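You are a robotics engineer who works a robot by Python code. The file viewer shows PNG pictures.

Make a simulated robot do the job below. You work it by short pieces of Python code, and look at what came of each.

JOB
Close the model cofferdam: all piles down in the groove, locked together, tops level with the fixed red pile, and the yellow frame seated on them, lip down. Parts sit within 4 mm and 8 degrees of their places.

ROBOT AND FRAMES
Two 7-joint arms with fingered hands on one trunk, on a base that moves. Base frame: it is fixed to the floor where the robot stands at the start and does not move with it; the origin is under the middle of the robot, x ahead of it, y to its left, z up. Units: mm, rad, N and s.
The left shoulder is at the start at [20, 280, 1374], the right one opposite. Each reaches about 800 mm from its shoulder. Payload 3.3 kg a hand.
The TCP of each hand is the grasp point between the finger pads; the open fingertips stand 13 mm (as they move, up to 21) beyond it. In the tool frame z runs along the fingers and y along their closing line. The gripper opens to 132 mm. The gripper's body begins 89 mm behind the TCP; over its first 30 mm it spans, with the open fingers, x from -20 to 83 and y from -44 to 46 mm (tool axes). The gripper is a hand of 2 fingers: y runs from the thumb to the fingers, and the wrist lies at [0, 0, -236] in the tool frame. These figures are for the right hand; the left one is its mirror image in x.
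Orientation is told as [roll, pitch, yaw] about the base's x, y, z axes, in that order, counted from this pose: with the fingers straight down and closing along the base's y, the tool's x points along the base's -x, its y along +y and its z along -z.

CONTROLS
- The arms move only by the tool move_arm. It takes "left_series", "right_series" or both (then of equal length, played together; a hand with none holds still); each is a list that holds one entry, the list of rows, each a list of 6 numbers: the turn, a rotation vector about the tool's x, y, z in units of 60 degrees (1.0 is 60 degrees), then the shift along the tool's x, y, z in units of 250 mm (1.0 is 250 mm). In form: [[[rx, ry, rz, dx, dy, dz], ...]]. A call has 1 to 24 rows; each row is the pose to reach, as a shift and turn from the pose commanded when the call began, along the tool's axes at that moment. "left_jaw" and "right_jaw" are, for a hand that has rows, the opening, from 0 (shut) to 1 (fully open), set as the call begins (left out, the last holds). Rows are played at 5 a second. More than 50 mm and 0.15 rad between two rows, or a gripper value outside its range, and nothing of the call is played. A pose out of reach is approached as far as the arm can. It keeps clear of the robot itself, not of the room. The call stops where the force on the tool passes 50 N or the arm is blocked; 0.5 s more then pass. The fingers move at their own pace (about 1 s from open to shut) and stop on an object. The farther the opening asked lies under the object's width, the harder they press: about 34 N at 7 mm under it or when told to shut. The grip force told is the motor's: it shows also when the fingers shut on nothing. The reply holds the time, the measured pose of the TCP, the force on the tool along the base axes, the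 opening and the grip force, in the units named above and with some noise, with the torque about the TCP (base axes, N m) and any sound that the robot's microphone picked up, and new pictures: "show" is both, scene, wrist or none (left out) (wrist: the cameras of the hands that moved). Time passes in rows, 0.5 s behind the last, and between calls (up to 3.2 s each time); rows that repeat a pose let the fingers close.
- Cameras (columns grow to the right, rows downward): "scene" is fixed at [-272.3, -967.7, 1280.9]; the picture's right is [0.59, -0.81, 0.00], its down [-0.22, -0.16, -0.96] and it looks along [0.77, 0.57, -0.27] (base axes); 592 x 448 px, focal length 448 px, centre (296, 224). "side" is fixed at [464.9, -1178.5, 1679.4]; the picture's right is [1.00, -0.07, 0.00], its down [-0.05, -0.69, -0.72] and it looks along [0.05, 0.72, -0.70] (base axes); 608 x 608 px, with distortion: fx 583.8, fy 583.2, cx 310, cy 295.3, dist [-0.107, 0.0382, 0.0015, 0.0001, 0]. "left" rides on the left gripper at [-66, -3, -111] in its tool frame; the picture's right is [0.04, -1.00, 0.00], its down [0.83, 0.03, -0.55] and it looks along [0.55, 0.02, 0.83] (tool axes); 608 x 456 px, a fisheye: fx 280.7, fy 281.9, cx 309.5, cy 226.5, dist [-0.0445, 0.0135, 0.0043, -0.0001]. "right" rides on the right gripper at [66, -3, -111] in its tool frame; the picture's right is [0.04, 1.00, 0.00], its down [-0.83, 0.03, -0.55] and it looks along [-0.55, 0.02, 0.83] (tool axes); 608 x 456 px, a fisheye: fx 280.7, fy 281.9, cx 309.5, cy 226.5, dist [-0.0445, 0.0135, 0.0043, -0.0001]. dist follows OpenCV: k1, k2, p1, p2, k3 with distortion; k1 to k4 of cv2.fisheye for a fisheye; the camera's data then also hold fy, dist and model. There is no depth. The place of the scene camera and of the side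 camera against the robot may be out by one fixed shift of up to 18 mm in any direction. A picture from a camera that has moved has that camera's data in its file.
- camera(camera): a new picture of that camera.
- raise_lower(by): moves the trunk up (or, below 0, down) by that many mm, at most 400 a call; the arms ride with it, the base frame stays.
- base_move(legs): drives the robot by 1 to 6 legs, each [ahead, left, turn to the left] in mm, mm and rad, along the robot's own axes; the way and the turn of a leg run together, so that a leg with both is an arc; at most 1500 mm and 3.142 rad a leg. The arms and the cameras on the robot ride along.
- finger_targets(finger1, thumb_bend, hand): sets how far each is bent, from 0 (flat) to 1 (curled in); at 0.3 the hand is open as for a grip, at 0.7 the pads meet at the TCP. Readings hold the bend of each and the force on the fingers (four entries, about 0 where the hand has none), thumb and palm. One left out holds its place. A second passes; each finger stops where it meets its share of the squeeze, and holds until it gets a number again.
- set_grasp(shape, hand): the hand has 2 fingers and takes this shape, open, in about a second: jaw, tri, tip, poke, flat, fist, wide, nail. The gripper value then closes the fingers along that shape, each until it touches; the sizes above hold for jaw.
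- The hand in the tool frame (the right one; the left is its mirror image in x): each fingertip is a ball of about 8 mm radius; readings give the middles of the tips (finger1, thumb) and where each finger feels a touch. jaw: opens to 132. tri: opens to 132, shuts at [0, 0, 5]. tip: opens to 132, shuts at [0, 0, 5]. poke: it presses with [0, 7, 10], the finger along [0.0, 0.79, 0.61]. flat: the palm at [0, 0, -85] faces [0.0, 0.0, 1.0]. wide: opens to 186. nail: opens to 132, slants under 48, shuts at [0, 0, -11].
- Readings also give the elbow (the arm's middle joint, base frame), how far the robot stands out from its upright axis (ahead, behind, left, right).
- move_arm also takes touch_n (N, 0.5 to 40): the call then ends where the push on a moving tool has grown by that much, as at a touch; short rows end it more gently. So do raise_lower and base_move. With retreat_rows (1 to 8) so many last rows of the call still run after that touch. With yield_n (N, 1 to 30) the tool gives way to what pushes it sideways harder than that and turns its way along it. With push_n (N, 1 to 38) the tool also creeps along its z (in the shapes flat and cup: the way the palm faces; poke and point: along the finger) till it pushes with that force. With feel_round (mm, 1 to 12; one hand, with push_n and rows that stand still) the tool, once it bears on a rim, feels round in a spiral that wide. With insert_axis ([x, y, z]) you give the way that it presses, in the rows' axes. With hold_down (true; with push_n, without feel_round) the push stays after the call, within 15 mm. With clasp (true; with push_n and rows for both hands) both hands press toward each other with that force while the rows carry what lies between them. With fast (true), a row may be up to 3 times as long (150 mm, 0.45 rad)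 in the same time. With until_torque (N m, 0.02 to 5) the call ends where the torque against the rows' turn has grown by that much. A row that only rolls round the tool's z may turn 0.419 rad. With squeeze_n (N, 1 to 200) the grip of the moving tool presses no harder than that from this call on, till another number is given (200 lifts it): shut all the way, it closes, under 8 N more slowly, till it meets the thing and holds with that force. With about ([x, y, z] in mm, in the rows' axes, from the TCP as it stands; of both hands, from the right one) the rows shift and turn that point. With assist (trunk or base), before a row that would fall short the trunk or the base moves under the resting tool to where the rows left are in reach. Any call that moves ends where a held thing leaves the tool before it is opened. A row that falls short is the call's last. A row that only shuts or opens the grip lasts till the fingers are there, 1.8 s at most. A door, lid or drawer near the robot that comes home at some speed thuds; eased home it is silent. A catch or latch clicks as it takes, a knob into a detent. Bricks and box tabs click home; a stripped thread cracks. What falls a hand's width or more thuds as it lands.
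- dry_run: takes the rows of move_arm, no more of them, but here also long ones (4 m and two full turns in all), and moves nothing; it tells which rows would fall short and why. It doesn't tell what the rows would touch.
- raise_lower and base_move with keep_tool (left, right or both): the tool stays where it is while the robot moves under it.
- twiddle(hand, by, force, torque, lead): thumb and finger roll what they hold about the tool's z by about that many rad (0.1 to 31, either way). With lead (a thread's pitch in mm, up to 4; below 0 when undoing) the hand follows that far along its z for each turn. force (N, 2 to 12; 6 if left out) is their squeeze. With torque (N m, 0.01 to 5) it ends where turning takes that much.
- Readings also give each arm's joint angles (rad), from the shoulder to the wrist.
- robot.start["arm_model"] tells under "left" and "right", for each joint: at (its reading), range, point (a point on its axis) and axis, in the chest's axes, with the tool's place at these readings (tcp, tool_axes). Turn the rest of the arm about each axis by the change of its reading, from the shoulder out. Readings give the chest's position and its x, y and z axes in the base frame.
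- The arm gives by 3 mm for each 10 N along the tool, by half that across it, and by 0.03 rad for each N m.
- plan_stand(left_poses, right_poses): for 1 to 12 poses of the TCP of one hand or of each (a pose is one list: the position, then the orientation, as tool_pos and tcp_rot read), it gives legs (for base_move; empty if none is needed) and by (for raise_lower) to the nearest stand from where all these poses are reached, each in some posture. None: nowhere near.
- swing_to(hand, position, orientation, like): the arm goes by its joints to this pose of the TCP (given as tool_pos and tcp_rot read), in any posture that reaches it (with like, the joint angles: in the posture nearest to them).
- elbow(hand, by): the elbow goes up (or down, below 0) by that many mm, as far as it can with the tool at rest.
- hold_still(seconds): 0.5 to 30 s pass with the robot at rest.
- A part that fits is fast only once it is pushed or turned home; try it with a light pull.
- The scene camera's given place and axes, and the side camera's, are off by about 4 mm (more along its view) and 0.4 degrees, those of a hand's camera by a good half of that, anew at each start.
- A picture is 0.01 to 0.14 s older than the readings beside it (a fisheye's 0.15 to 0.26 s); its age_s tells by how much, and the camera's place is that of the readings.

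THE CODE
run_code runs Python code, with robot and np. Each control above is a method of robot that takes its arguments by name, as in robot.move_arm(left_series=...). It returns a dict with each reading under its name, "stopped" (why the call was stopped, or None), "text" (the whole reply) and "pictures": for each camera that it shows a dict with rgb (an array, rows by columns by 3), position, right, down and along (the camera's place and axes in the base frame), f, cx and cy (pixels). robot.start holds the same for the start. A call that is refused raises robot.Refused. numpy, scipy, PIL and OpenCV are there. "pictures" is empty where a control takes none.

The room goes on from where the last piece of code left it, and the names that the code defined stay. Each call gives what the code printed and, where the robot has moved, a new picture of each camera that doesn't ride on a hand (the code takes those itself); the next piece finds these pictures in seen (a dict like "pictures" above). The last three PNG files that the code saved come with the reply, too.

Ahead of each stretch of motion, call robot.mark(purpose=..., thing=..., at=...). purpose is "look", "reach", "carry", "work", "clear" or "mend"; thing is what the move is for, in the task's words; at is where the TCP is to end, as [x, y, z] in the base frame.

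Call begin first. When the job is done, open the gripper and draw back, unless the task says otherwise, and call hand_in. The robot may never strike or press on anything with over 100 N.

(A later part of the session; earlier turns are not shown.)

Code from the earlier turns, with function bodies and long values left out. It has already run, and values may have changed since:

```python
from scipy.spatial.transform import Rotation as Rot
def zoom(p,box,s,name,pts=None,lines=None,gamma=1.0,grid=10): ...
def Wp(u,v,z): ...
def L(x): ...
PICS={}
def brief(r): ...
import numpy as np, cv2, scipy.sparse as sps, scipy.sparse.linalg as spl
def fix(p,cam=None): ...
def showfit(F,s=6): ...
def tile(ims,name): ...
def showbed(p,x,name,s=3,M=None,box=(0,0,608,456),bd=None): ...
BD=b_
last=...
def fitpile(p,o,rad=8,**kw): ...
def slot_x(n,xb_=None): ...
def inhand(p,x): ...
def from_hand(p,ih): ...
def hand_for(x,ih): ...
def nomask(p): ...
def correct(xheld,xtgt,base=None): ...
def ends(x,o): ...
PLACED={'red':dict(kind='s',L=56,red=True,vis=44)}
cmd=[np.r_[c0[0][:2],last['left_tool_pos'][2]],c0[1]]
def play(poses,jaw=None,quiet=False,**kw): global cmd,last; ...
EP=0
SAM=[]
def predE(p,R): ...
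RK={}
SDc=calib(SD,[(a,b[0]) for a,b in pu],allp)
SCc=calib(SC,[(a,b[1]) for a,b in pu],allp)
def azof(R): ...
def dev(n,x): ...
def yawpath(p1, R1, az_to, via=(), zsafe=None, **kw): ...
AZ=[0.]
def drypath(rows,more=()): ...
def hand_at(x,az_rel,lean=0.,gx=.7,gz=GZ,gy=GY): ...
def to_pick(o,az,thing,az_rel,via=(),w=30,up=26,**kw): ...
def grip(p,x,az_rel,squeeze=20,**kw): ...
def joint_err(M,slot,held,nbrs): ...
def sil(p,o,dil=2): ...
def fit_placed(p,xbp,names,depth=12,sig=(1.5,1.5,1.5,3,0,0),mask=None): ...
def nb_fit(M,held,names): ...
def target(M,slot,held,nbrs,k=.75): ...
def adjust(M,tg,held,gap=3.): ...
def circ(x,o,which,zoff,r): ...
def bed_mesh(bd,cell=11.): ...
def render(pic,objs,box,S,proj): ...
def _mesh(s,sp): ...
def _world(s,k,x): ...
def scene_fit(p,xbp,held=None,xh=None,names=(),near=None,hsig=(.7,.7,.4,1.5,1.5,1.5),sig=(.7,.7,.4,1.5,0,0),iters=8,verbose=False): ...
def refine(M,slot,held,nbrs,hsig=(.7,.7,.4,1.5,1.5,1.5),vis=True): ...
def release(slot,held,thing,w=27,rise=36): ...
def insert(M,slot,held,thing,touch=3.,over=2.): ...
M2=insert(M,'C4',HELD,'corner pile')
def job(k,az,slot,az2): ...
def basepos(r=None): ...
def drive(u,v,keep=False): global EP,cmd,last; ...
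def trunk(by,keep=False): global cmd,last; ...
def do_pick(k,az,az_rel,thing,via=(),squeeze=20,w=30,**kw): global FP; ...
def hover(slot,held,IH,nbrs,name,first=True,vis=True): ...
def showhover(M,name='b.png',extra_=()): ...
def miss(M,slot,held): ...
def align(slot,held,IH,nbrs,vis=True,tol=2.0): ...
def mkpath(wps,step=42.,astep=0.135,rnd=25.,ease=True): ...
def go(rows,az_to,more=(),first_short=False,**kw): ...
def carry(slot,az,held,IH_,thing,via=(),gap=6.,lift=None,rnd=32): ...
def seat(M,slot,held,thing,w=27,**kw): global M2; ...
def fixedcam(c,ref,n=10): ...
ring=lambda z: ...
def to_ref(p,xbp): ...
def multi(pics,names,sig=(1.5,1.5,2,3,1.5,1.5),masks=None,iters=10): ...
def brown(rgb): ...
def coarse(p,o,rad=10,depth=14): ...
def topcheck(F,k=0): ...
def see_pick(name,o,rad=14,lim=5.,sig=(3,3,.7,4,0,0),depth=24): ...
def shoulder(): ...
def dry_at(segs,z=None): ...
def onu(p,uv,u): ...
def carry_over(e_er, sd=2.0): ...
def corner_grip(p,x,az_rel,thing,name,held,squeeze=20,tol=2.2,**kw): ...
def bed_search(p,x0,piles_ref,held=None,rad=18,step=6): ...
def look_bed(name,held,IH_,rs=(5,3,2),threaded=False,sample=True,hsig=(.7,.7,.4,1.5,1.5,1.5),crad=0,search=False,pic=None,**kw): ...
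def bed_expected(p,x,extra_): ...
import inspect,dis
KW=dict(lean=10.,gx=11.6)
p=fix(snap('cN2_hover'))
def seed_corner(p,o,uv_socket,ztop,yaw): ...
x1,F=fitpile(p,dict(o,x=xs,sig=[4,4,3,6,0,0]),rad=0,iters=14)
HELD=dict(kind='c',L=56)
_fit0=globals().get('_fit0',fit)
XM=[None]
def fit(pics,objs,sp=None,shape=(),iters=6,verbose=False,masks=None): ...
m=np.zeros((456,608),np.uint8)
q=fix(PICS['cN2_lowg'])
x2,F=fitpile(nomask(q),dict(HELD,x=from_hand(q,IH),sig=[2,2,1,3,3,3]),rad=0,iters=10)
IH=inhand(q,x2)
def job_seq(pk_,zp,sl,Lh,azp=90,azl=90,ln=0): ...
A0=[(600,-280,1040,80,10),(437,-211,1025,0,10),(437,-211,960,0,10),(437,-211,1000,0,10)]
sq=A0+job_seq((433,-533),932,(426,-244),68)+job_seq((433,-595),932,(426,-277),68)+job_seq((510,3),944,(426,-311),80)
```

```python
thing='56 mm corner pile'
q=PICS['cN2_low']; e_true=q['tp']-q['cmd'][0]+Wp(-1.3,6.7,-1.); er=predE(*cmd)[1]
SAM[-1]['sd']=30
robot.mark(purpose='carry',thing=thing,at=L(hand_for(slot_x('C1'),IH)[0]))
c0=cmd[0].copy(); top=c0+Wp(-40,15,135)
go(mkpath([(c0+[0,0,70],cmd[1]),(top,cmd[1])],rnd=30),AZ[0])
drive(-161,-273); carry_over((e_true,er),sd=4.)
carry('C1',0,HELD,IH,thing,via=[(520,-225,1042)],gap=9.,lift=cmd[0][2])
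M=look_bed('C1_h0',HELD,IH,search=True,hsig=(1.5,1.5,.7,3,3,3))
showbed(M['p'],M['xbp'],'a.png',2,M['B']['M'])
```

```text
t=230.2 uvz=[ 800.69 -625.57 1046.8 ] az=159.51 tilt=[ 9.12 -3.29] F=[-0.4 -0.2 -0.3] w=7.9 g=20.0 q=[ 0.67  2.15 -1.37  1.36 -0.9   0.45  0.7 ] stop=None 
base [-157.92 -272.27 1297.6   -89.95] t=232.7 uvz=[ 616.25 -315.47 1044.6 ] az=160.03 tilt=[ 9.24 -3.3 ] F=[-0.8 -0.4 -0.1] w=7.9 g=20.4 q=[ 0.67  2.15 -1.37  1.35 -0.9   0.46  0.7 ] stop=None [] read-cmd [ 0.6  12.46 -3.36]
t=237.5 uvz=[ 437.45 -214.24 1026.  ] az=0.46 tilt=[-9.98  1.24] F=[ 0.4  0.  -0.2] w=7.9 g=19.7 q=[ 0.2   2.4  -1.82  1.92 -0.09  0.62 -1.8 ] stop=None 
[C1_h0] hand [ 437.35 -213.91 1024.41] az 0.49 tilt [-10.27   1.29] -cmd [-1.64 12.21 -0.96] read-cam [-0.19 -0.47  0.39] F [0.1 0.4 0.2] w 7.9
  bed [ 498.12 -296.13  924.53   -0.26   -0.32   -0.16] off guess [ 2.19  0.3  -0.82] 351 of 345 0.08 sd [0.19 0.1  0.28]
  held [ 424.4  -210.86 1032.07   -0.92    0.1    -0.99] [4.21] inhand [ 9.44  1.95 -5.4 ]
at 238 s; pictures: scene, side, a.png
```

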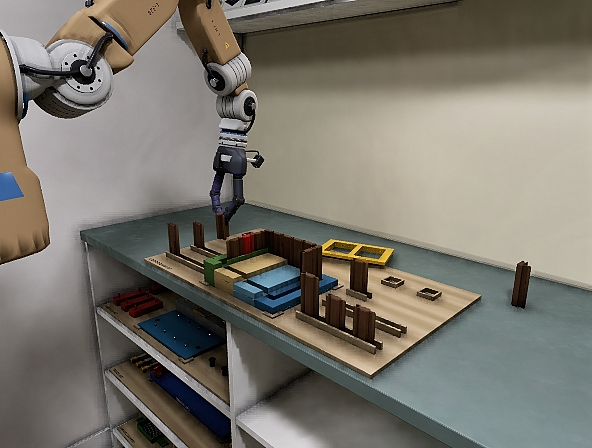

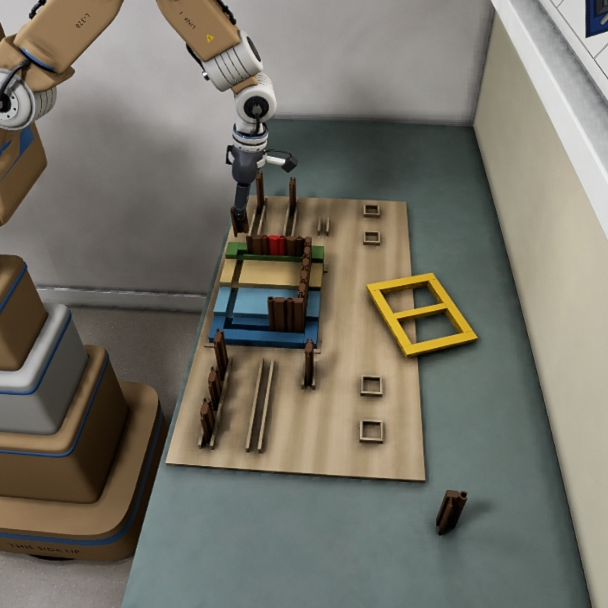

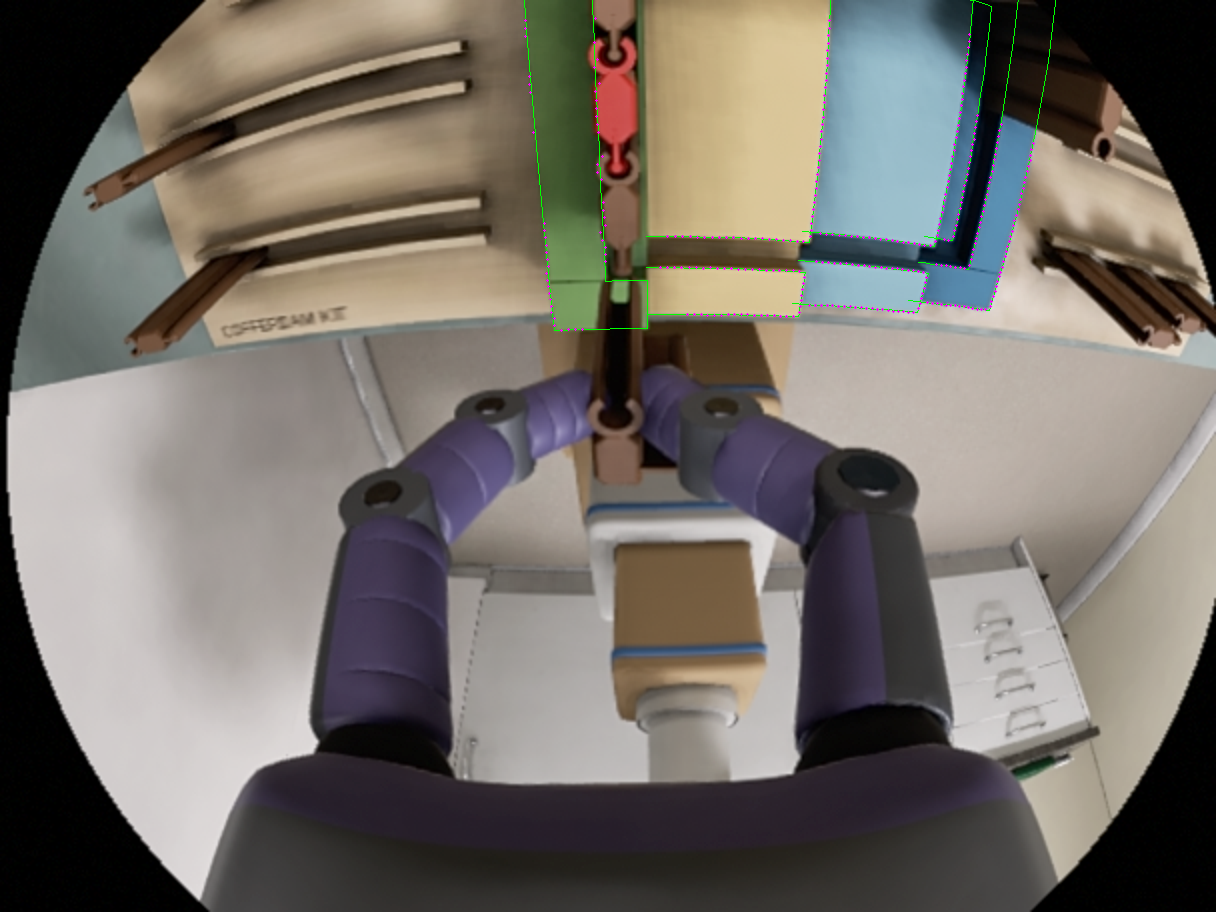

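```python
SAM[-2]['sd']=30
NB=[('G1','s')]
refine(M,'C1',HELD,NB); print(miss(M,'C1',HELD),slot_x('C1'),M['tg'],dev('G1',PLACED['G1']['x']))
showhover(M)
```

```text
refined: held-target [-2.65 -0.03  9.63 -0.63  0.09 -1.01] joints [array([-1.82,  0.21,  9.51])] nb {'G1': array([ 0.21, -0.84,  0.42, -0.18])} [3.06]
1.838482653631771 [ 426.6  -210.33  966.2    -0.4     0.      0.  ] [ 426.8  -210.77  966.2    -0.4     0.      0.  ] [ 0.21 -0.71  0.51 -0.02]
at 238 s; pictures: b.png
```

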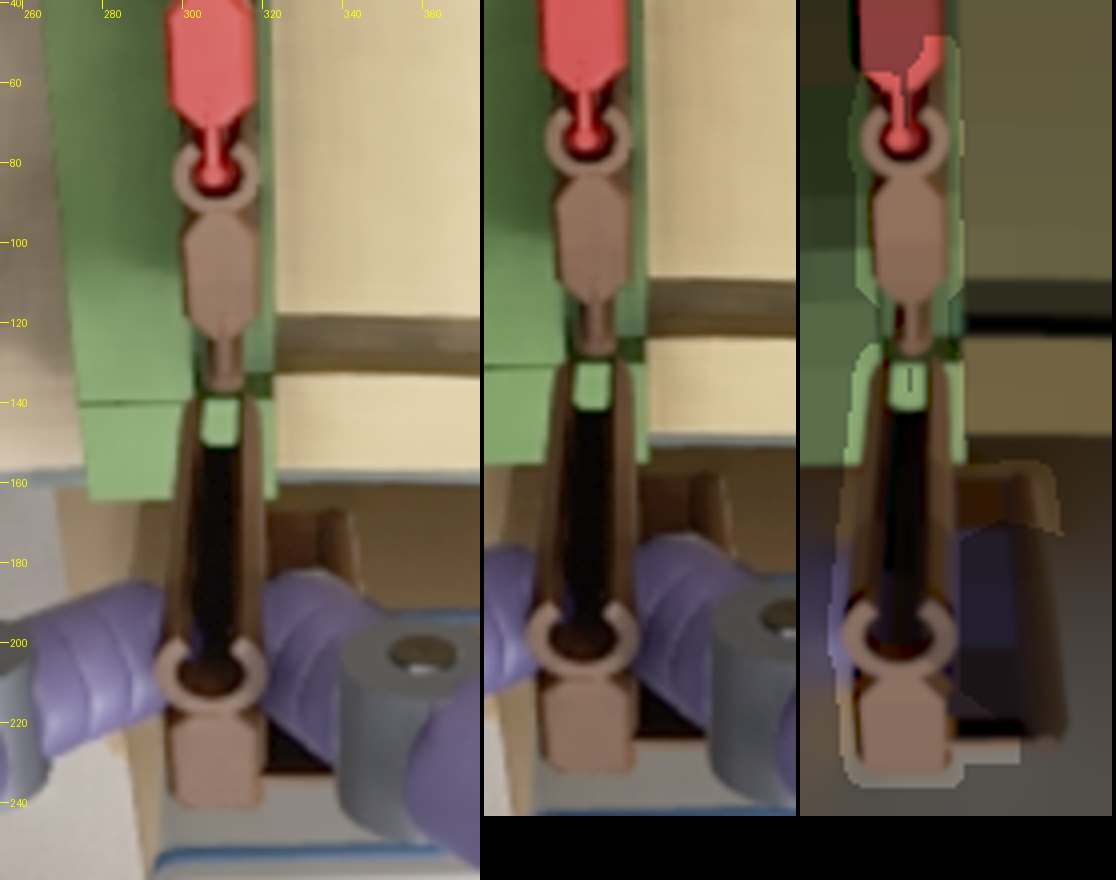

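```python
adjust(M,M['tg'],HELD,4.); M=hover('C1',HELD,M['IH'],NB,'C1_h1',False); print(miss(M,'C1',HELD)); showhover(M)
if miss(M,'C1',HELD)<1.6 and np.abs(M['d'][4:]).max()<1.5: MR=seat(M,'C1',HELD,thing)
```

```text
[C1_h1] hand [ 438.7  -214.59 1018.26] az 0.88 tilt [-11.17   1.16] -cmd [-2.98 11.34 -1.24] read-cam [-0.2   0.7   0.84] F [ 0.2 -0.4  0.2] w 8.0
  bed [ 497.64 -297.01  924.71   -0.41   -0.22   -0.21] off guess [ 1.35 -0.52  1.14] 326 of 345 0.08 sd [0.21 0.13 0.33]
  held [ 425.79 -210.58 1025.38   -0.61   -0.06   -0.15] [3.47] inhand [ 9.74  2.06 -4.91]
  refined: held-target [-1.11  0.26  3.09 -0.22 -0.06 -0.14] joints [array([-1.13,  0.53,  2.68])] nb {'G1': array([ 0.21, -0.91,  0.45, -0.07])} [2.91]
1.0511264146676818
t=243.2 uvz=[ 438.89 -214.43  972.2 ] az=0.97 tilt=[-10.95   1.07] F=[-0.6  0.4  0. ] w=8.7 g=19.8 q=[ 0.26  2.23 -1.88  1.85 -0.07  0.54 -1.78] stop=stopped in row 12 (left hand): the force on the tool changed by as much as was a 
  went 47.2 of 59.1 [-0.6, 0.4, 0.0] stopped in row 12 (l
[in_C1] hand [ 438.96 -215.19  972.37] az 0.98 tilt [-11.18   1.15] -cmd [-3.88 10.93  0.17] read-cam [-0.07  0.75 -0.17] F [-0.6  0.4  0. ] w 8.7
  bed [ 496.98 -296.89  924.56   -0.36   -0.18   -0.11] off guess [ 1.02  0.03 -0.75] 311 of 319 0.07 sd [0.14 0.08 0.15]
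  held [ 425.99 -210.7   979.25   -0.57   -0.09   -0.23] [2.5] inhand [10.2   2.39 -4.59]
  seated dev [-0.61 -0.37 13.05 -0.17]
Traceback (most recent call last):
  File "code94", line 2, in <module>
    if miss(M,'C1',HELD)<1.6 and np.abs(M['d'][4:]).max()<1.5: MR=seat(M,'C1',HELD,thing)
                                                                  ~~~~^^^^^^^^^^^^^^^^^^^
  File "code64", line 5, in seat
    if abs(d[2])>2.5 or np.abs(d[:2]).max()>2: zoom(M2['p'],(250,70,380,260),5,'c.png',gamma=.6,grid=20); raise RuntimeError('not seated %s'%d)
                                                                                                          ^^^^^^^^^^^^^^^^^^^^^^^^^^^^^^^^^^^^^
RuntimeError: not seated [-0.61 -0.37 13.05 -0.17]
at 243 s; pictures: scene, side, b.png, c.png
```

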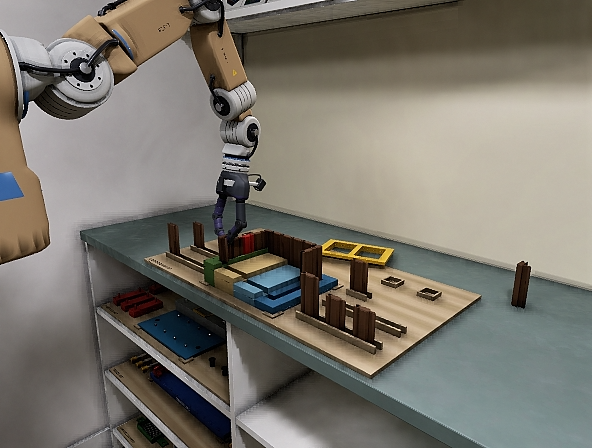

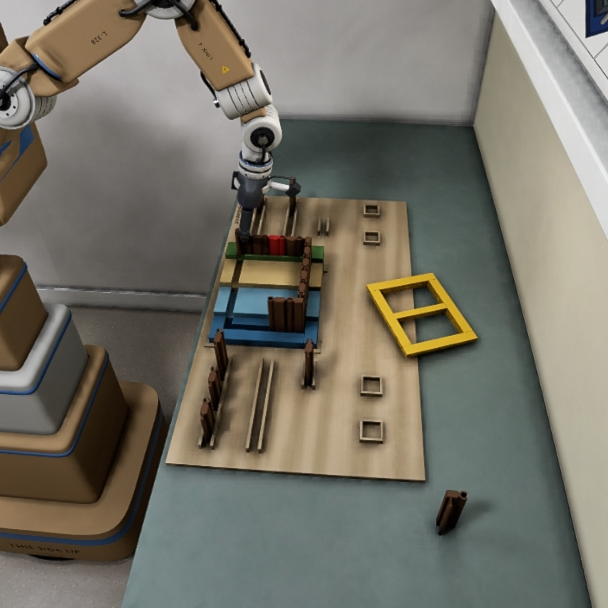

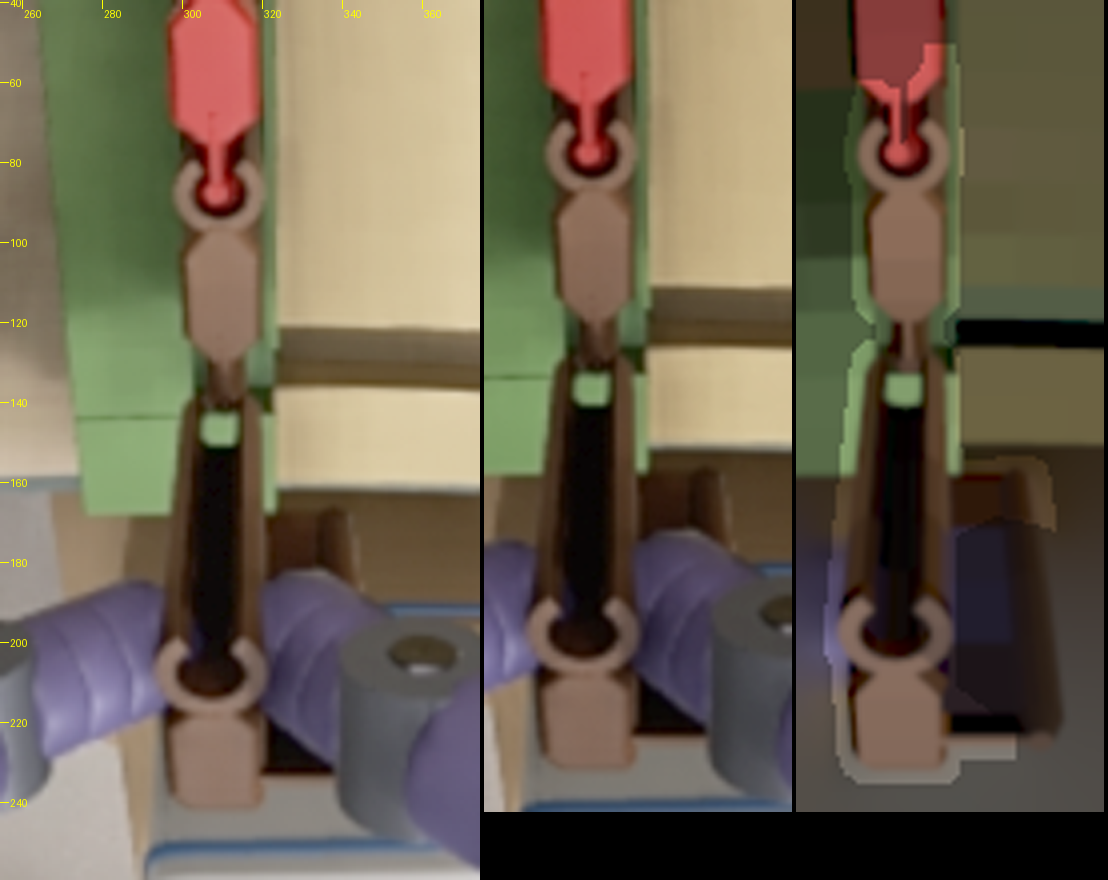

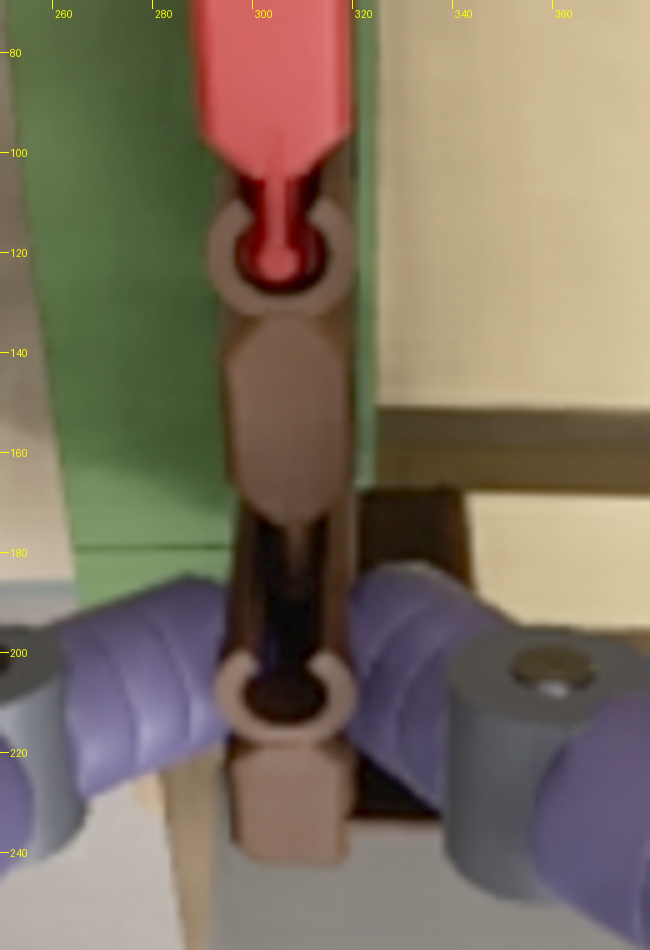

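```python
IHc=M2['IH']
M3=look_bed('C1_rim',HELD,IHc,hsig=(.7,.7,.5,1.5,1.5,1.5),sample=False)
refine(M3,'C1',HELD,NB); print(dev('C1',M3['xh']),ends(M3['xh'],HELD),ends(slot_x('C1'),HELD),BD,last['left_contact_force'],{k:v for k,v in last.items() if 'torque' in k})
showhover(M3); S=fixedcam('side',SDc); C=fixedcam('scene',SCc); tile([zoom(S,(215,205,285,275),9,'a.png',gamma=.6),zoom(C,(195,210,265,280),9,'a.png',gamma=.6)],'a.png')
```

```text
[C1_rim] hand [ 438.86 -215.18  972.37] az 0.98 tilt [-11.18   1.16] -cmd [-3.98 10.94  0.17] read-cam [-0.08  0.83 -0.17] F [-0.1  0.4  0.9] w 8.7
  bed [ 496.84 -296.88  924.56   -0.36   -0.17   -0.14] off guess [ 0.98  0.04 -0.75] 312 of 319 0.07 sd [0.14 0.08 0.14]
  held [ 426.1  -210.63  979.16   -0.8    -0.51   -0.91] [7.12] inhand [10.14  2.45 -4.49]
  refined: held-target [ -0.93   0.38 -43.1   -0.4   -1.01  -1.39] joints [array([  0.02,  -0.18, -43.09])] nb {'G1': array([ 0.72, -1.03,  0.42,  0.67])} [4.1]
[-0.44 -0.29 12.9  -0.4 ] {'bt': array([ 425.92, -227.29,  979.39]), 'st': array([ 442.82, -210.86,  979.5 ]), 'bb': array([ 427.27, -228.29,  923.41]), 'sb': array([ 444.16, -211.86,  923.52])} {'bt': array([ 426.49, -227.  ,  966.2 ]), 'st': array([ 443.27, -210.45,  966.2 ]), 'bb': array([ 426.49, -227.  ,  910.2 ]), 'sb': array([ 443.27, -210.45,  910.2 ])} {'A': np.float64(66.98113492005785), 'B': np.float64(83.59977019389672), 'gw': np.float64(7.055319897677402), 'rw': np.float64(22.165877626388752), 's1': np.float64(7.517004488667532), 's2': np.float64(7.46950531941974), 's3': np.float64(7.4983708435121255), 'dz': np.float64(11.909694529597882)} [-0.1, 0.4, 0.9] {'left_torque': [-0.02, -0.02, -0.03], 'right_torque': [-0.01, 0.02, 0.01]}
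at 244 s; pictures: scene, side, b.png, a.png
```

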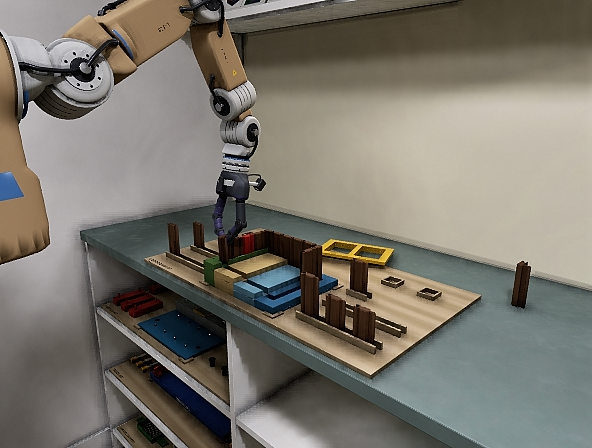

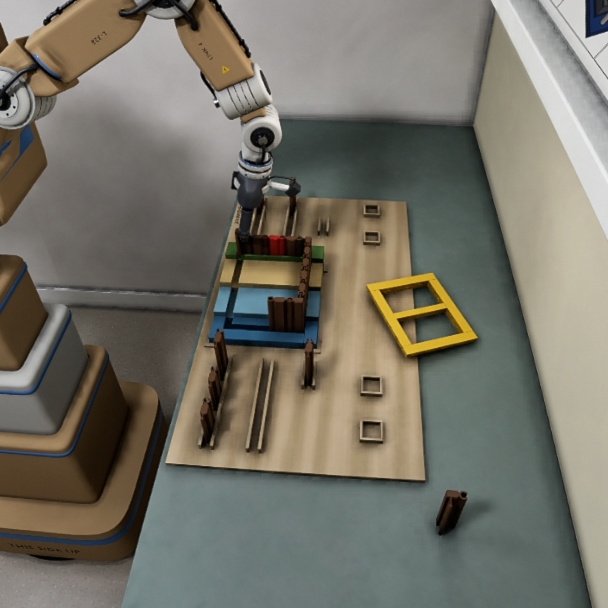

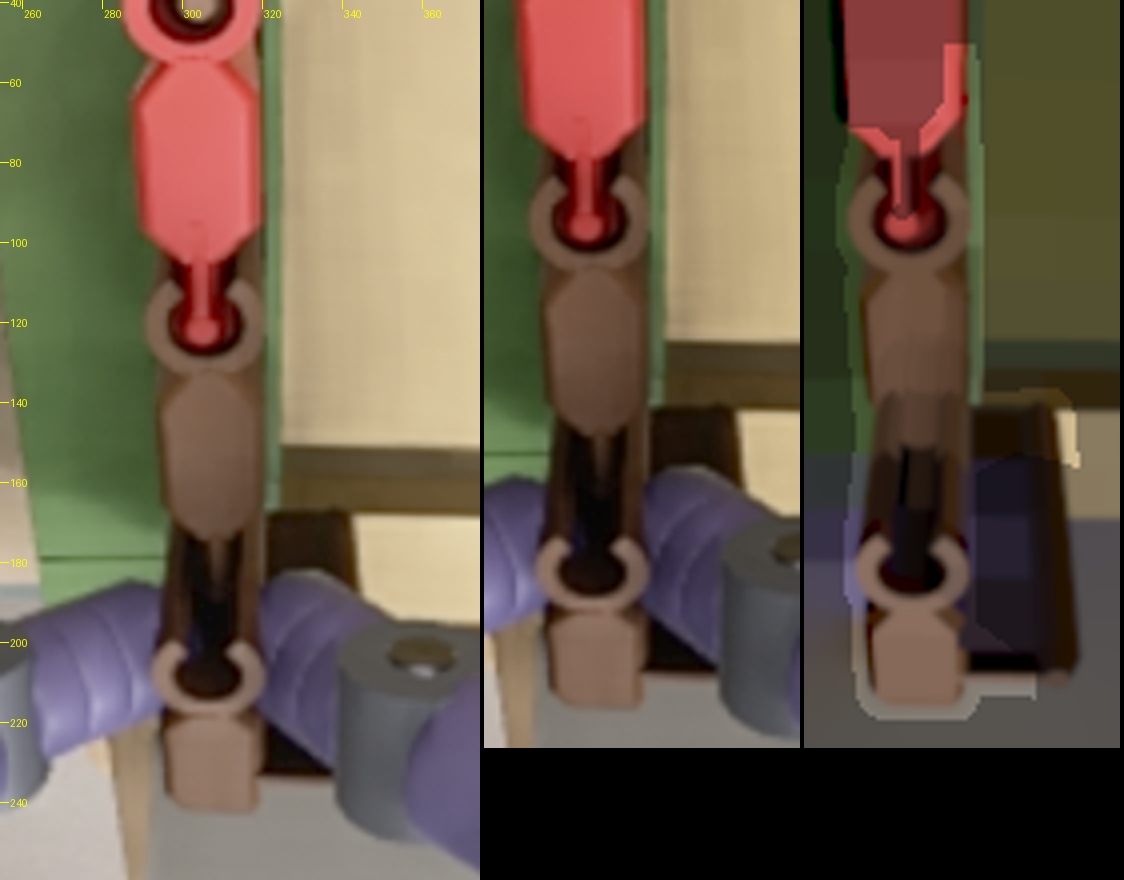

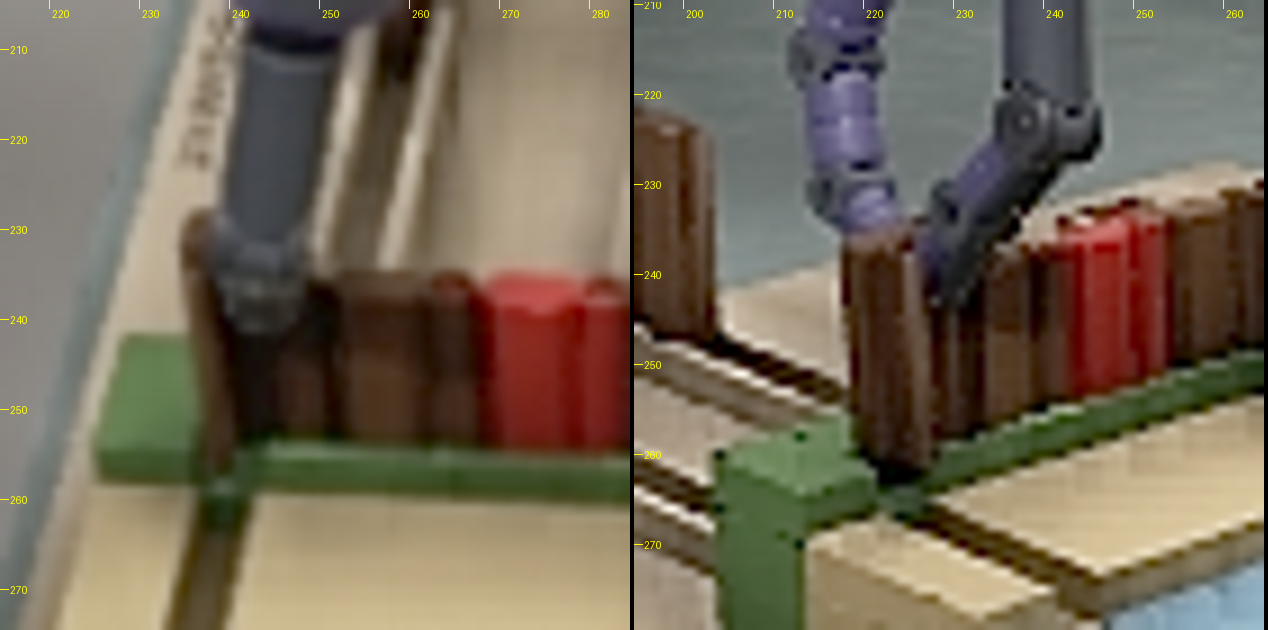

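```python
def press_on(d_uv,dist,touch=4.,over=2.):
    c=cmd[0]+Wp(*d_uv,0); ds=[0,1.,3.]+list(np.arange(7.,dist-3.5,5.))+[dist-2.5,dist-.8,dist+.7,dist+over]
    r=play([(c-[0,0,d],cmd[1]) for d in ds],touch_n=touch,quiet=True); print('  went %.1f of %.1f'%(c[2]-cmd[0][2],dist),r['left_contact_force'],(r['stopped'] or 'no touch')[:20]); return r
def finish(slot,held,IH_,thing,w=27):
    global M2
    M2=look_bed('in_'+slot,held,IH_,threaded=True,settle=0); d=dev(slot,M2['xh']); print('  seated dev',d)
    if abs(d[2])>2.5 or np.abs(d[:2]).max()>2: zoom(M2['p'],(250,70,380,260),5,'c.png',gamma=.6,grid=20); raise RuntimeError('not seated %s'%d)
    MR=release(slot,held,thing,w=w); d=dev(slot,PLACED[slot]['x'])
    tile([zoom(M2['p'],(255,90,375,260),4,'a.png',gamma=.6,grid=20)]+showfit(MR['F'],5),'a.png'); return MR
robot.mark(purpose='carry',thing=thing,at=L(cmd[0]-[0,0,13]))
press_on((.4,.7),13.)
MR=finish('C1',HELD,IHc,thing)
```

```text
t=246.1 uvz=[ 440.57 -214.19  959.1 ] az=0.86 tilt=[-10.95   1.04] F=[ 0.2 -1.1  2.3] w=6.7 g=19.9 q=[ 0.28  2.19 -1.9   1.83 -0.06  0.52 -1.78] stop=stopped in row 8 (left hand): the force on the tool changed by as much as was as 
  went 13.1 of 13.0 [0.2, -1.1, 2.3] stopped in row 8 (le
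[in_C1] hand [ 440.93 -213.62  958.83] az 0.91 tilt [-11.15   1.2 ] -cmd [-2.31 11.8  -0.27] read-cam [-0.35 -0.57  0.27] F [ 0.2 -1.1  2.3] w 6.7
  bed [ 498.05 -296.38  924.22   -0.39   -0.14   -0.24] off guess [ 0.51 -0.34 -0.66] 297 of 302 0.08 sd [0.15 0.08 0.13]
  held [ 427.15 -209.86  965.88   -1.27   -0.1    -0.12] [3.1] inhand [ 9.93  2.12 -4.39]
  seated dev [ 0.54  0.47 -0.32 -0.87]
[rel_C1] hand [ 440.99 -213.41  993.89] az 0.96 tilt [-11.19   1.12] -cmd [-2.24 12.01 -1.21] read-cam [-0.98  0.25  0.31] F [-0.4  0.7 -0.5] w 26.2
  bed [ 499.09 -296.18  923.9    -0.34   -0.16   -0.  ] off guess [ 1.51 -0.31 -0.01] 327 of 340 0.09 sd [0.16 0.09 0.19]
  placed C1 along,across,up,yaw [ 0.57  0.46 -0.1  -0.62] [3.12]
at 248 s; pictures: scene, side, a.png
```

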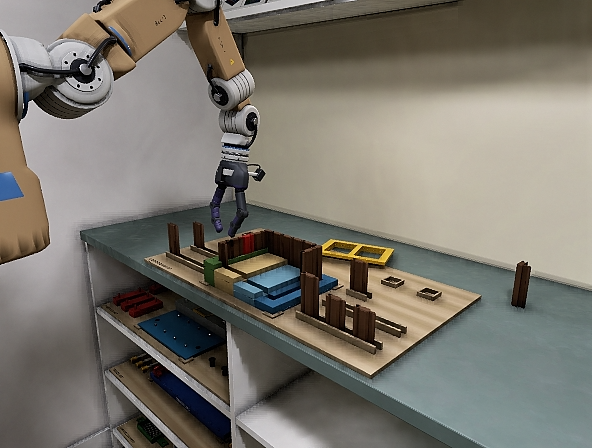

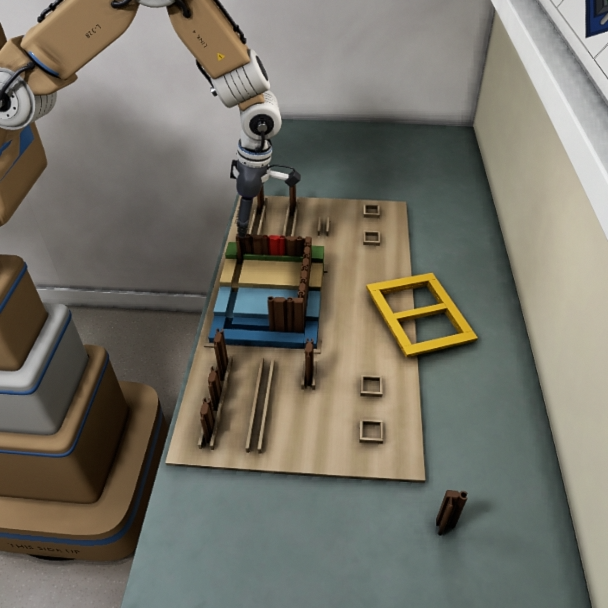

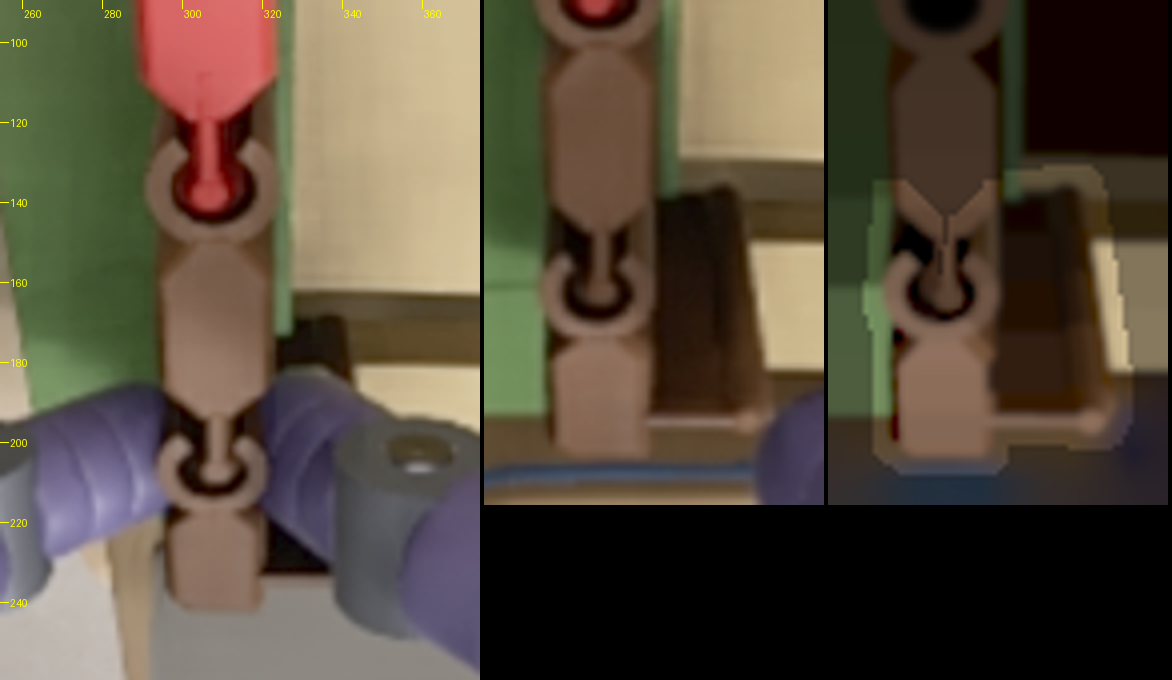

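```python
XM[0]=None
def insert(M,slot,held,thing,touch=3.5,over=2.):
    tg=M['tg']; gap=M['xh'][2]-tg[2]-held['L']; c=correct(M['xh'],tg+[0,0,held['L']+gap,0,0,0]); tot=held['L']+gap
    s=slot_x(slot); a=np.radians(s[3]); ex=np.array([np.cos(a),np.sin(a)]); ey=np.array([-ex[1],ex[0]]); d=(tg-s)[:2]
    back=-ey*(d@ey-np.clip(d@ey,-.25,.25))                      # to the groove's middle before the foot enters it
    if held['kind']=='c': back=back-ex*(d@ex-np.clip(d@ex,-.1,.4))
    ds=[0.3,gap*.35,gap*.7,gap+1,gap+4,gap+9]; n=int(np.ceil((tot-7-ds[-1])/9)); ds+=list(np.linspace(ds[-1],tot-7,n+1)[1:])+[tot-3.5,tot-1.5,tot-.3,tot+.8,tot+over]
    rows=[(c[0]-[0,0,d]+Wp(*back,0)*np.clip((d-gap-6)/15,0,1),c[1]) for d in ds]; t=drypath(rows)
    if not t.startswith('every'): raise RuntimeError(t)
    robot.mark(purpose='carry',thing=thing,at=L(c[0]-[0,0,tot]))
    r=play(rows,touch_n=touch,quiet=True)
    print('  went %.1f of %.1f'%(c[0][2]-cmd[0][2],tot),r['left_contact_force'],(r['stopped'] or 'no touch')[:20])
    M2=look_bed('in_'+slot,held,M['IH'],threaded=True,settle=0); print('  seated dev',dev(slot,M2['xh'])); return M2
for k in 'hijm': RK[k]['x'][:2]+=[-1.5,1.5]
thing='68 mm pile'
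HELD,IH=do_pick('i',90,0,thing)
carry('N1',90,HELD,IH,thing,via=[(452,-470)],rnd=26)
NB=[('C1','s')]
M=align('N1',HELD,IH,NB); showhover(M,extra_=showfit(FP,4)); print(brief(last))
```

```text
t=251.6 uvz=[ 436.54 -531.91  957.7 ] az=89.90 tilt=[0.12 0.46] F=[-0.5  0.3  0.3] w=29.0 g=0.0 q=[-0.48  1.97 -0.19  1.66 -0.85  0.3   0.26] stop=None 
[i_hover] hand [ 437.06 -530.38  957.29] az 89.87 tilt [-0.01  0.19] -cmd [ 0.4  13.29 -2.48] read-cam [-0.53 -1.53  0.31] F [ 0.1  1.  -0.6] w 29.0
  pile [ 432.66 -531.74  937.85   89.49    0.      0.  ] vs expected [-3.15 -4.17 -0.44 -0.11] [11.81] [0.05 0.21 0.45 0.22] hue 1.31
Traceback (most recent call last):
  File "code97", line 16, in <module>
    HELD,IH=do_pick('i',90,0,thing)
            ~~~~~~~^^^^^^^^^^^^^^^^
  File "code61", line 3, in do_pick
    o=RK[k]; to_pick(o,az,thing,az_rel,via=via,w=w,**kw); p,x,F=see_pick(k+'_hover',o); global FP; FP=F
                                                                ~~~~~~~~^^^^^^^^^^^^^^
  File "code70", line 28, in see_pick
    if np.linalg.norm((x-x0)[:2])>lim or topcheck(F)<1.2: tile([zoom(p,(220,100,400,280),4,'c.png',gamma=.7,grid=20)]+showfit(F),'c.png'); raise RuntimeError('doubtful pile fit')
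                                                                                                                                           ^^^^^^^^^^^^^^^^^^^^^^^^^^^^^^^^^^^^^^^
RuntimeError: doubtful pile fit
at 252 s; pictures: scene, side, c.png
```

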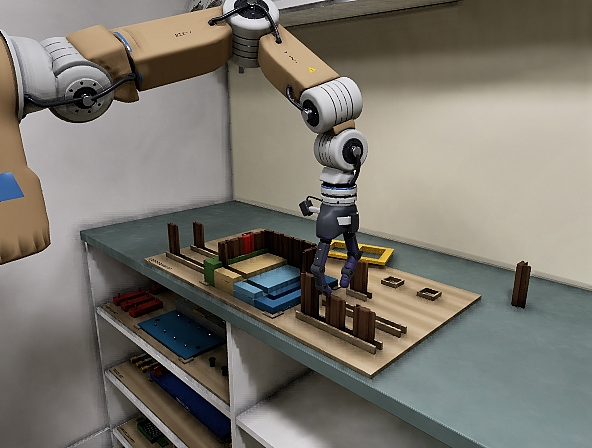

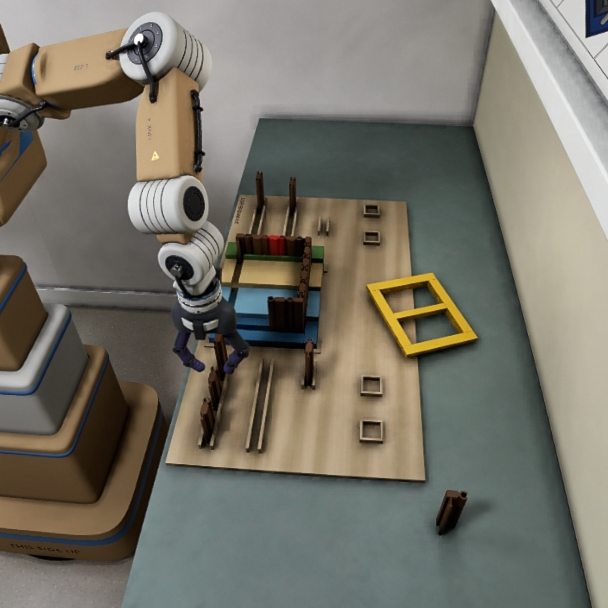

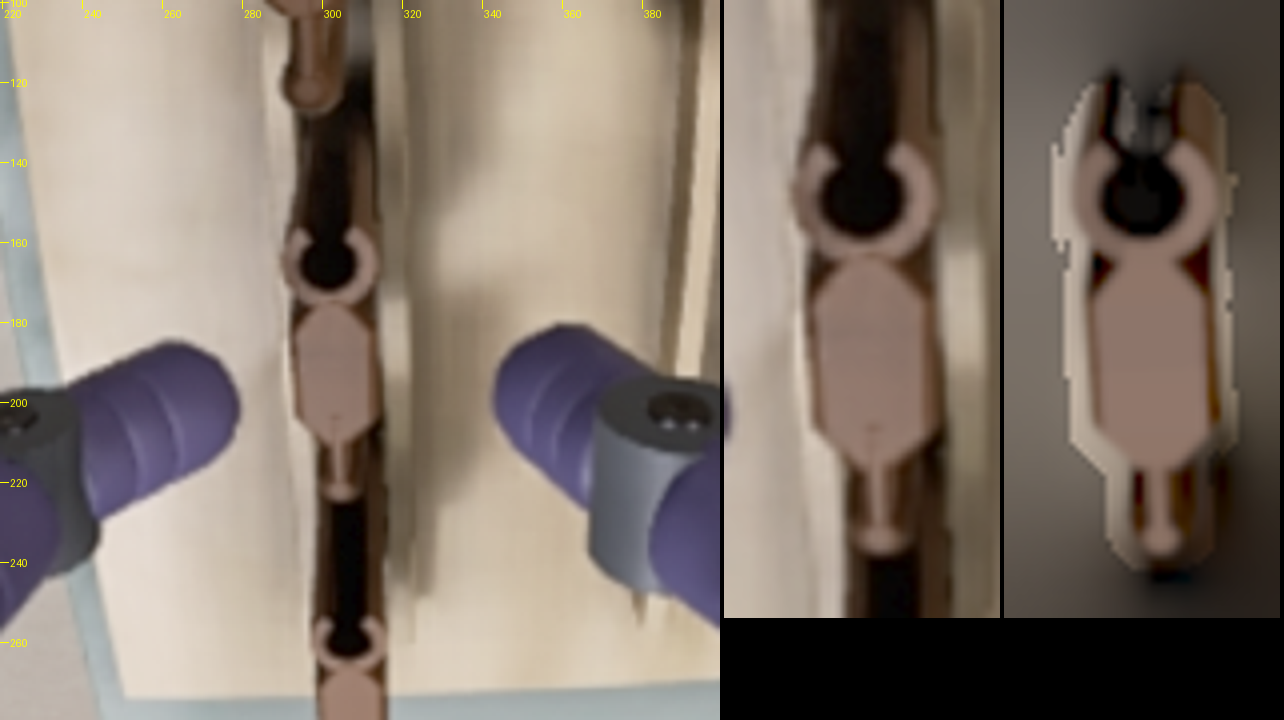

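```python
def rack_sample(p,x,k,sd=1.0):
    e,er=predE(*p['cmd']); d=RK[k]['x'][:3]-x[:3]
    SAM.append(dict(ep=EP,p=p['cmd'][0],R=p['cmd'][1],e=p['tp']-p['cmd'][0]+Wp(*d),er=er,sd=sd))
p=fix(PICS['i_hover']); o=RK['i']
x,FP=fitpile(p,dict(o,x=np.array([432.66,-531.74,938.3,89.5,0,0]),sig=[3,3,.7,4,0,0],depth=24),rad=0,iters=9); print(x,FP['rms'])
rack_sample(p,x,'i')
IH=grip(p,x,0); HELD=dict(kind='s',L=68); print(brief(last))
assert last['left_gripper_force']>5 and last['left_width']>4
carry('N1',90,HELD,IH,thing,via=[(452,-470)],rnd=26)
NB=[('C1','s')]
M=align('N1',HELD,IH,NB); showhover(M); print(brief(last))
```

```text
[ 432.64 -531.79  937.74   89.45    0.      0.  ] [12.05]
t=254.9 uvz=[ 433.24 -537.04  932.  ] az=89.27 tilt=[ 0.11 -0.  ] F=[-0.1 -0.2 -0.1] w=8.3 g=19.6 q=[-0.62  1.95 -0.1   1.64 -0.79  0.26  0.26] stop=None 
  tips [[0.4, 12.7, 4.9], [0.5, -8.9, 3.8]]
t=254.9 uvz=[ 433.24 -537.04  932.  ] az=89.27 tilt=[ 0.11 -0.  ] F=[-0.1 -0.2 -0.1] w=8.3 g=19.6 q=[-0.62  1.95 -0.1   1.64 -0.79  0.26  0.26] stop=None
t=257.7 uvz=[ 428.58 -246.26 1032.1 ] az=89.78 tilt=[0.12 0.34] F=[ 0.9 -0.1 -1.2] w=8.4 g=20.4 q=[ 0.63  2.56 -1.61  2.17 -0.64  0.3  -0.26] stop=None 
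[N1_h0] hand [ 428.4  -245.41 1032.6 ] az 89.84 tilt [0.05 0.26] -cmd [-1.52 12.03 -1.74] read-cam [ 0.17 -0.75 -0.4 ] F [-0.6  0.1 -0.6] w 8.4
  bed [ 494.03 -291.95  925.53   -0.37    0.21    0.01] off guess [0.27 1.29 1.63] 195 of 214 0.15 sd [0.16 0.13 0.23]
  held [ 424.92 -245.79 1038.2    89.59   -1.85   -0.94] [11.33] inhand [-1.64  2.46 -6.81]
  refined: held-target [-1.63 -2.3   4.35 -0.09 -1.85 -0.66] joints [array([ 0.46, -1.87,  4.68])] nb {'C1': array([ 0.5 ,  0.63, -0.09, -0.73])} [7.85]
[N1_h1] hand [ 429.98 -243.27 1031.75] az 89.93 tilt [-1.74 -0.73] -cmd [-1.45 11.91 -2.21] read-cam [-0.24 -0.49  1.35] F [-0.2  0.4  0.8] w 8.4
  bed [ 494.01 -292.    924.55   -0.35    0.17   -0.08] off guess [-0.08  0.56 -0.46] 203 of 206 0.19 sd [0.18 0.12 0.26]
  held [ 426.98 -243.15 1039.1    89.72   -0.49   -0.64] [10.09] inhand [-2.02  2.41 -7.42]
  refined: held-target [ 0.4   0.13  4.87  0.16 -0.08  0.15] joints [array([ 0.28, -0.36,  4.83])] nb {'C1': array([ 0.53,  0.61,  0.  , -0.58])} [7.36]
  miss 0.54
t=259.5 uvz=[ 429.73 -243.77 1033.1 ] az=89.78 tilt=[-1.66 -0.57] F=[-0.2  0.4  0.8] w=8.4 g=20.4 q=[ 0.64  2.55 -1.63  2.12 -0.64  0.35 -0.3 ] stop=None
at 260 s; pictures: scene, side, b.png
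```

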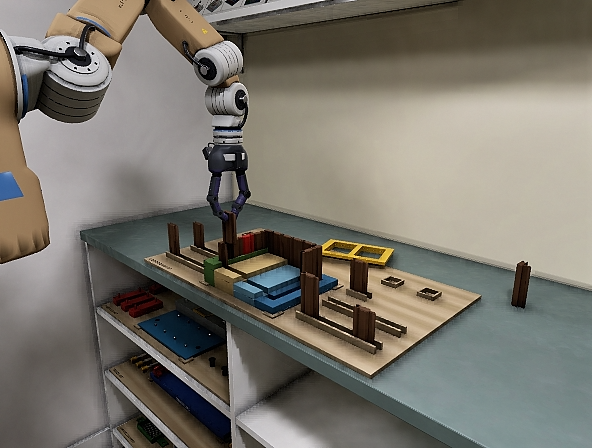

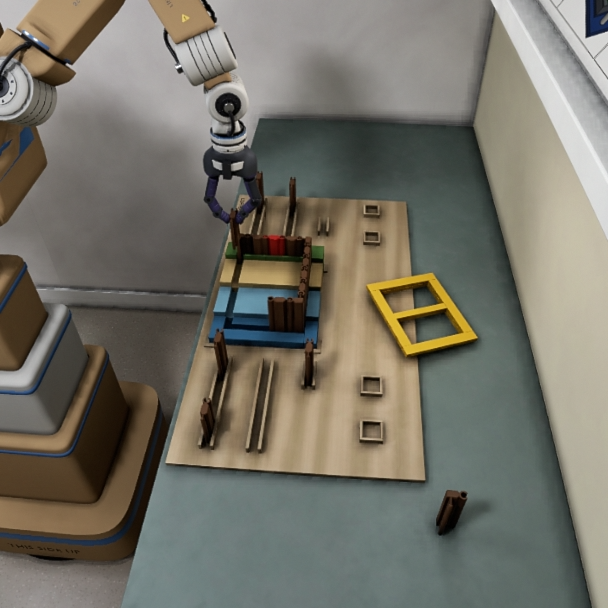

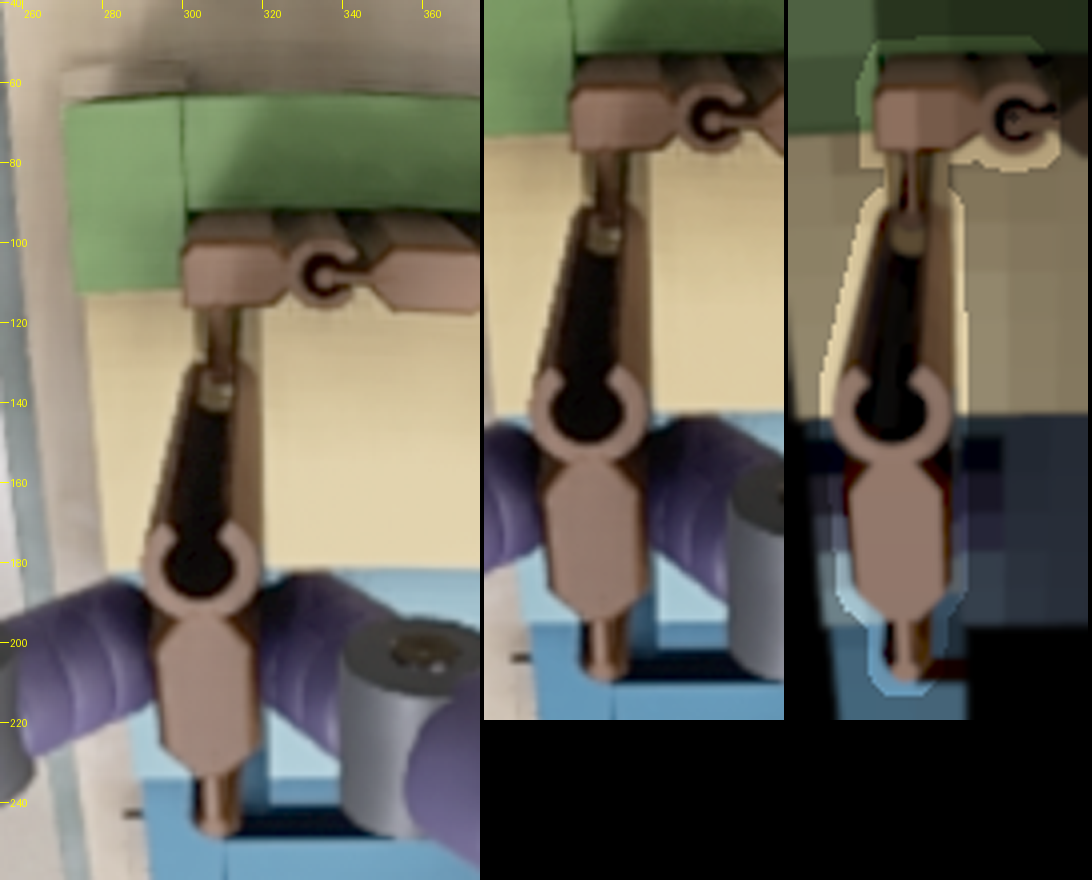

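```python
MR=seat(M,'N1',HELD,thing)
```

```text
t=263.5 uvz=[ 428.73 -243.1   972.7 ] az=89.78 tilt=[-1.66 -0.57] F=[ 0.7 -1.   1.1] w=8.4 g=20.6 q=[ 0.73  2.39 -1.8   2.08 -0.57  0.2  -0.3 ] stop=stopped in row 13 (left hand): the force on the tool changed by as much as was as 
  went 61.2 of 72.9 [0.7, -1.0, 1.1] stopped in row 13 (l
[in_N1] hand [ 428.49 -242.54  972.16] az 89.95 tilt [-1.77 -0.82] -cmd [-2.5  12.77 -0.54] read-cam [ 0.23 -0.56  0.54] F [ 0.7 -1.   1.1] w 8.4
  bed [ 493.27 -292.25  924.96   -0.34    0.07   -0.14] off guess [ 0.36 -0.54 -1.41] 243 of 252 0.15 sd [0.14 0.1  0.15]
  held [ 426.37 -242.64  979.53   89.74    0.01    0.13] [9.96] inhand [-1.81  2.28 -7.7 ]
  seated dev [ 1.13  0.01 13.33  0.14]
Traceback (most recent call last):
  File "code99", line 1, in <module>
    MR=seat(M,'N1',HELD,thing)
  File "code64", line 5, in seat
    if abs(d[2])>2.5 or np.abs(d[:2]).max()>2: zoom(M2['p'],(250,70,380,260),5,'c.png',gamma=.6,grid=20); raise RuntimeError('not seated %s'%d)
                                                                                                          ^^^^^^^^^^^^^^^^^^^^^^^^^^^^^^^^^^^^^
RuntimeError: not seated [ 1.13  0.01 13.33  0.14]
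at 264 s; pictures: scene, side, c.png
```

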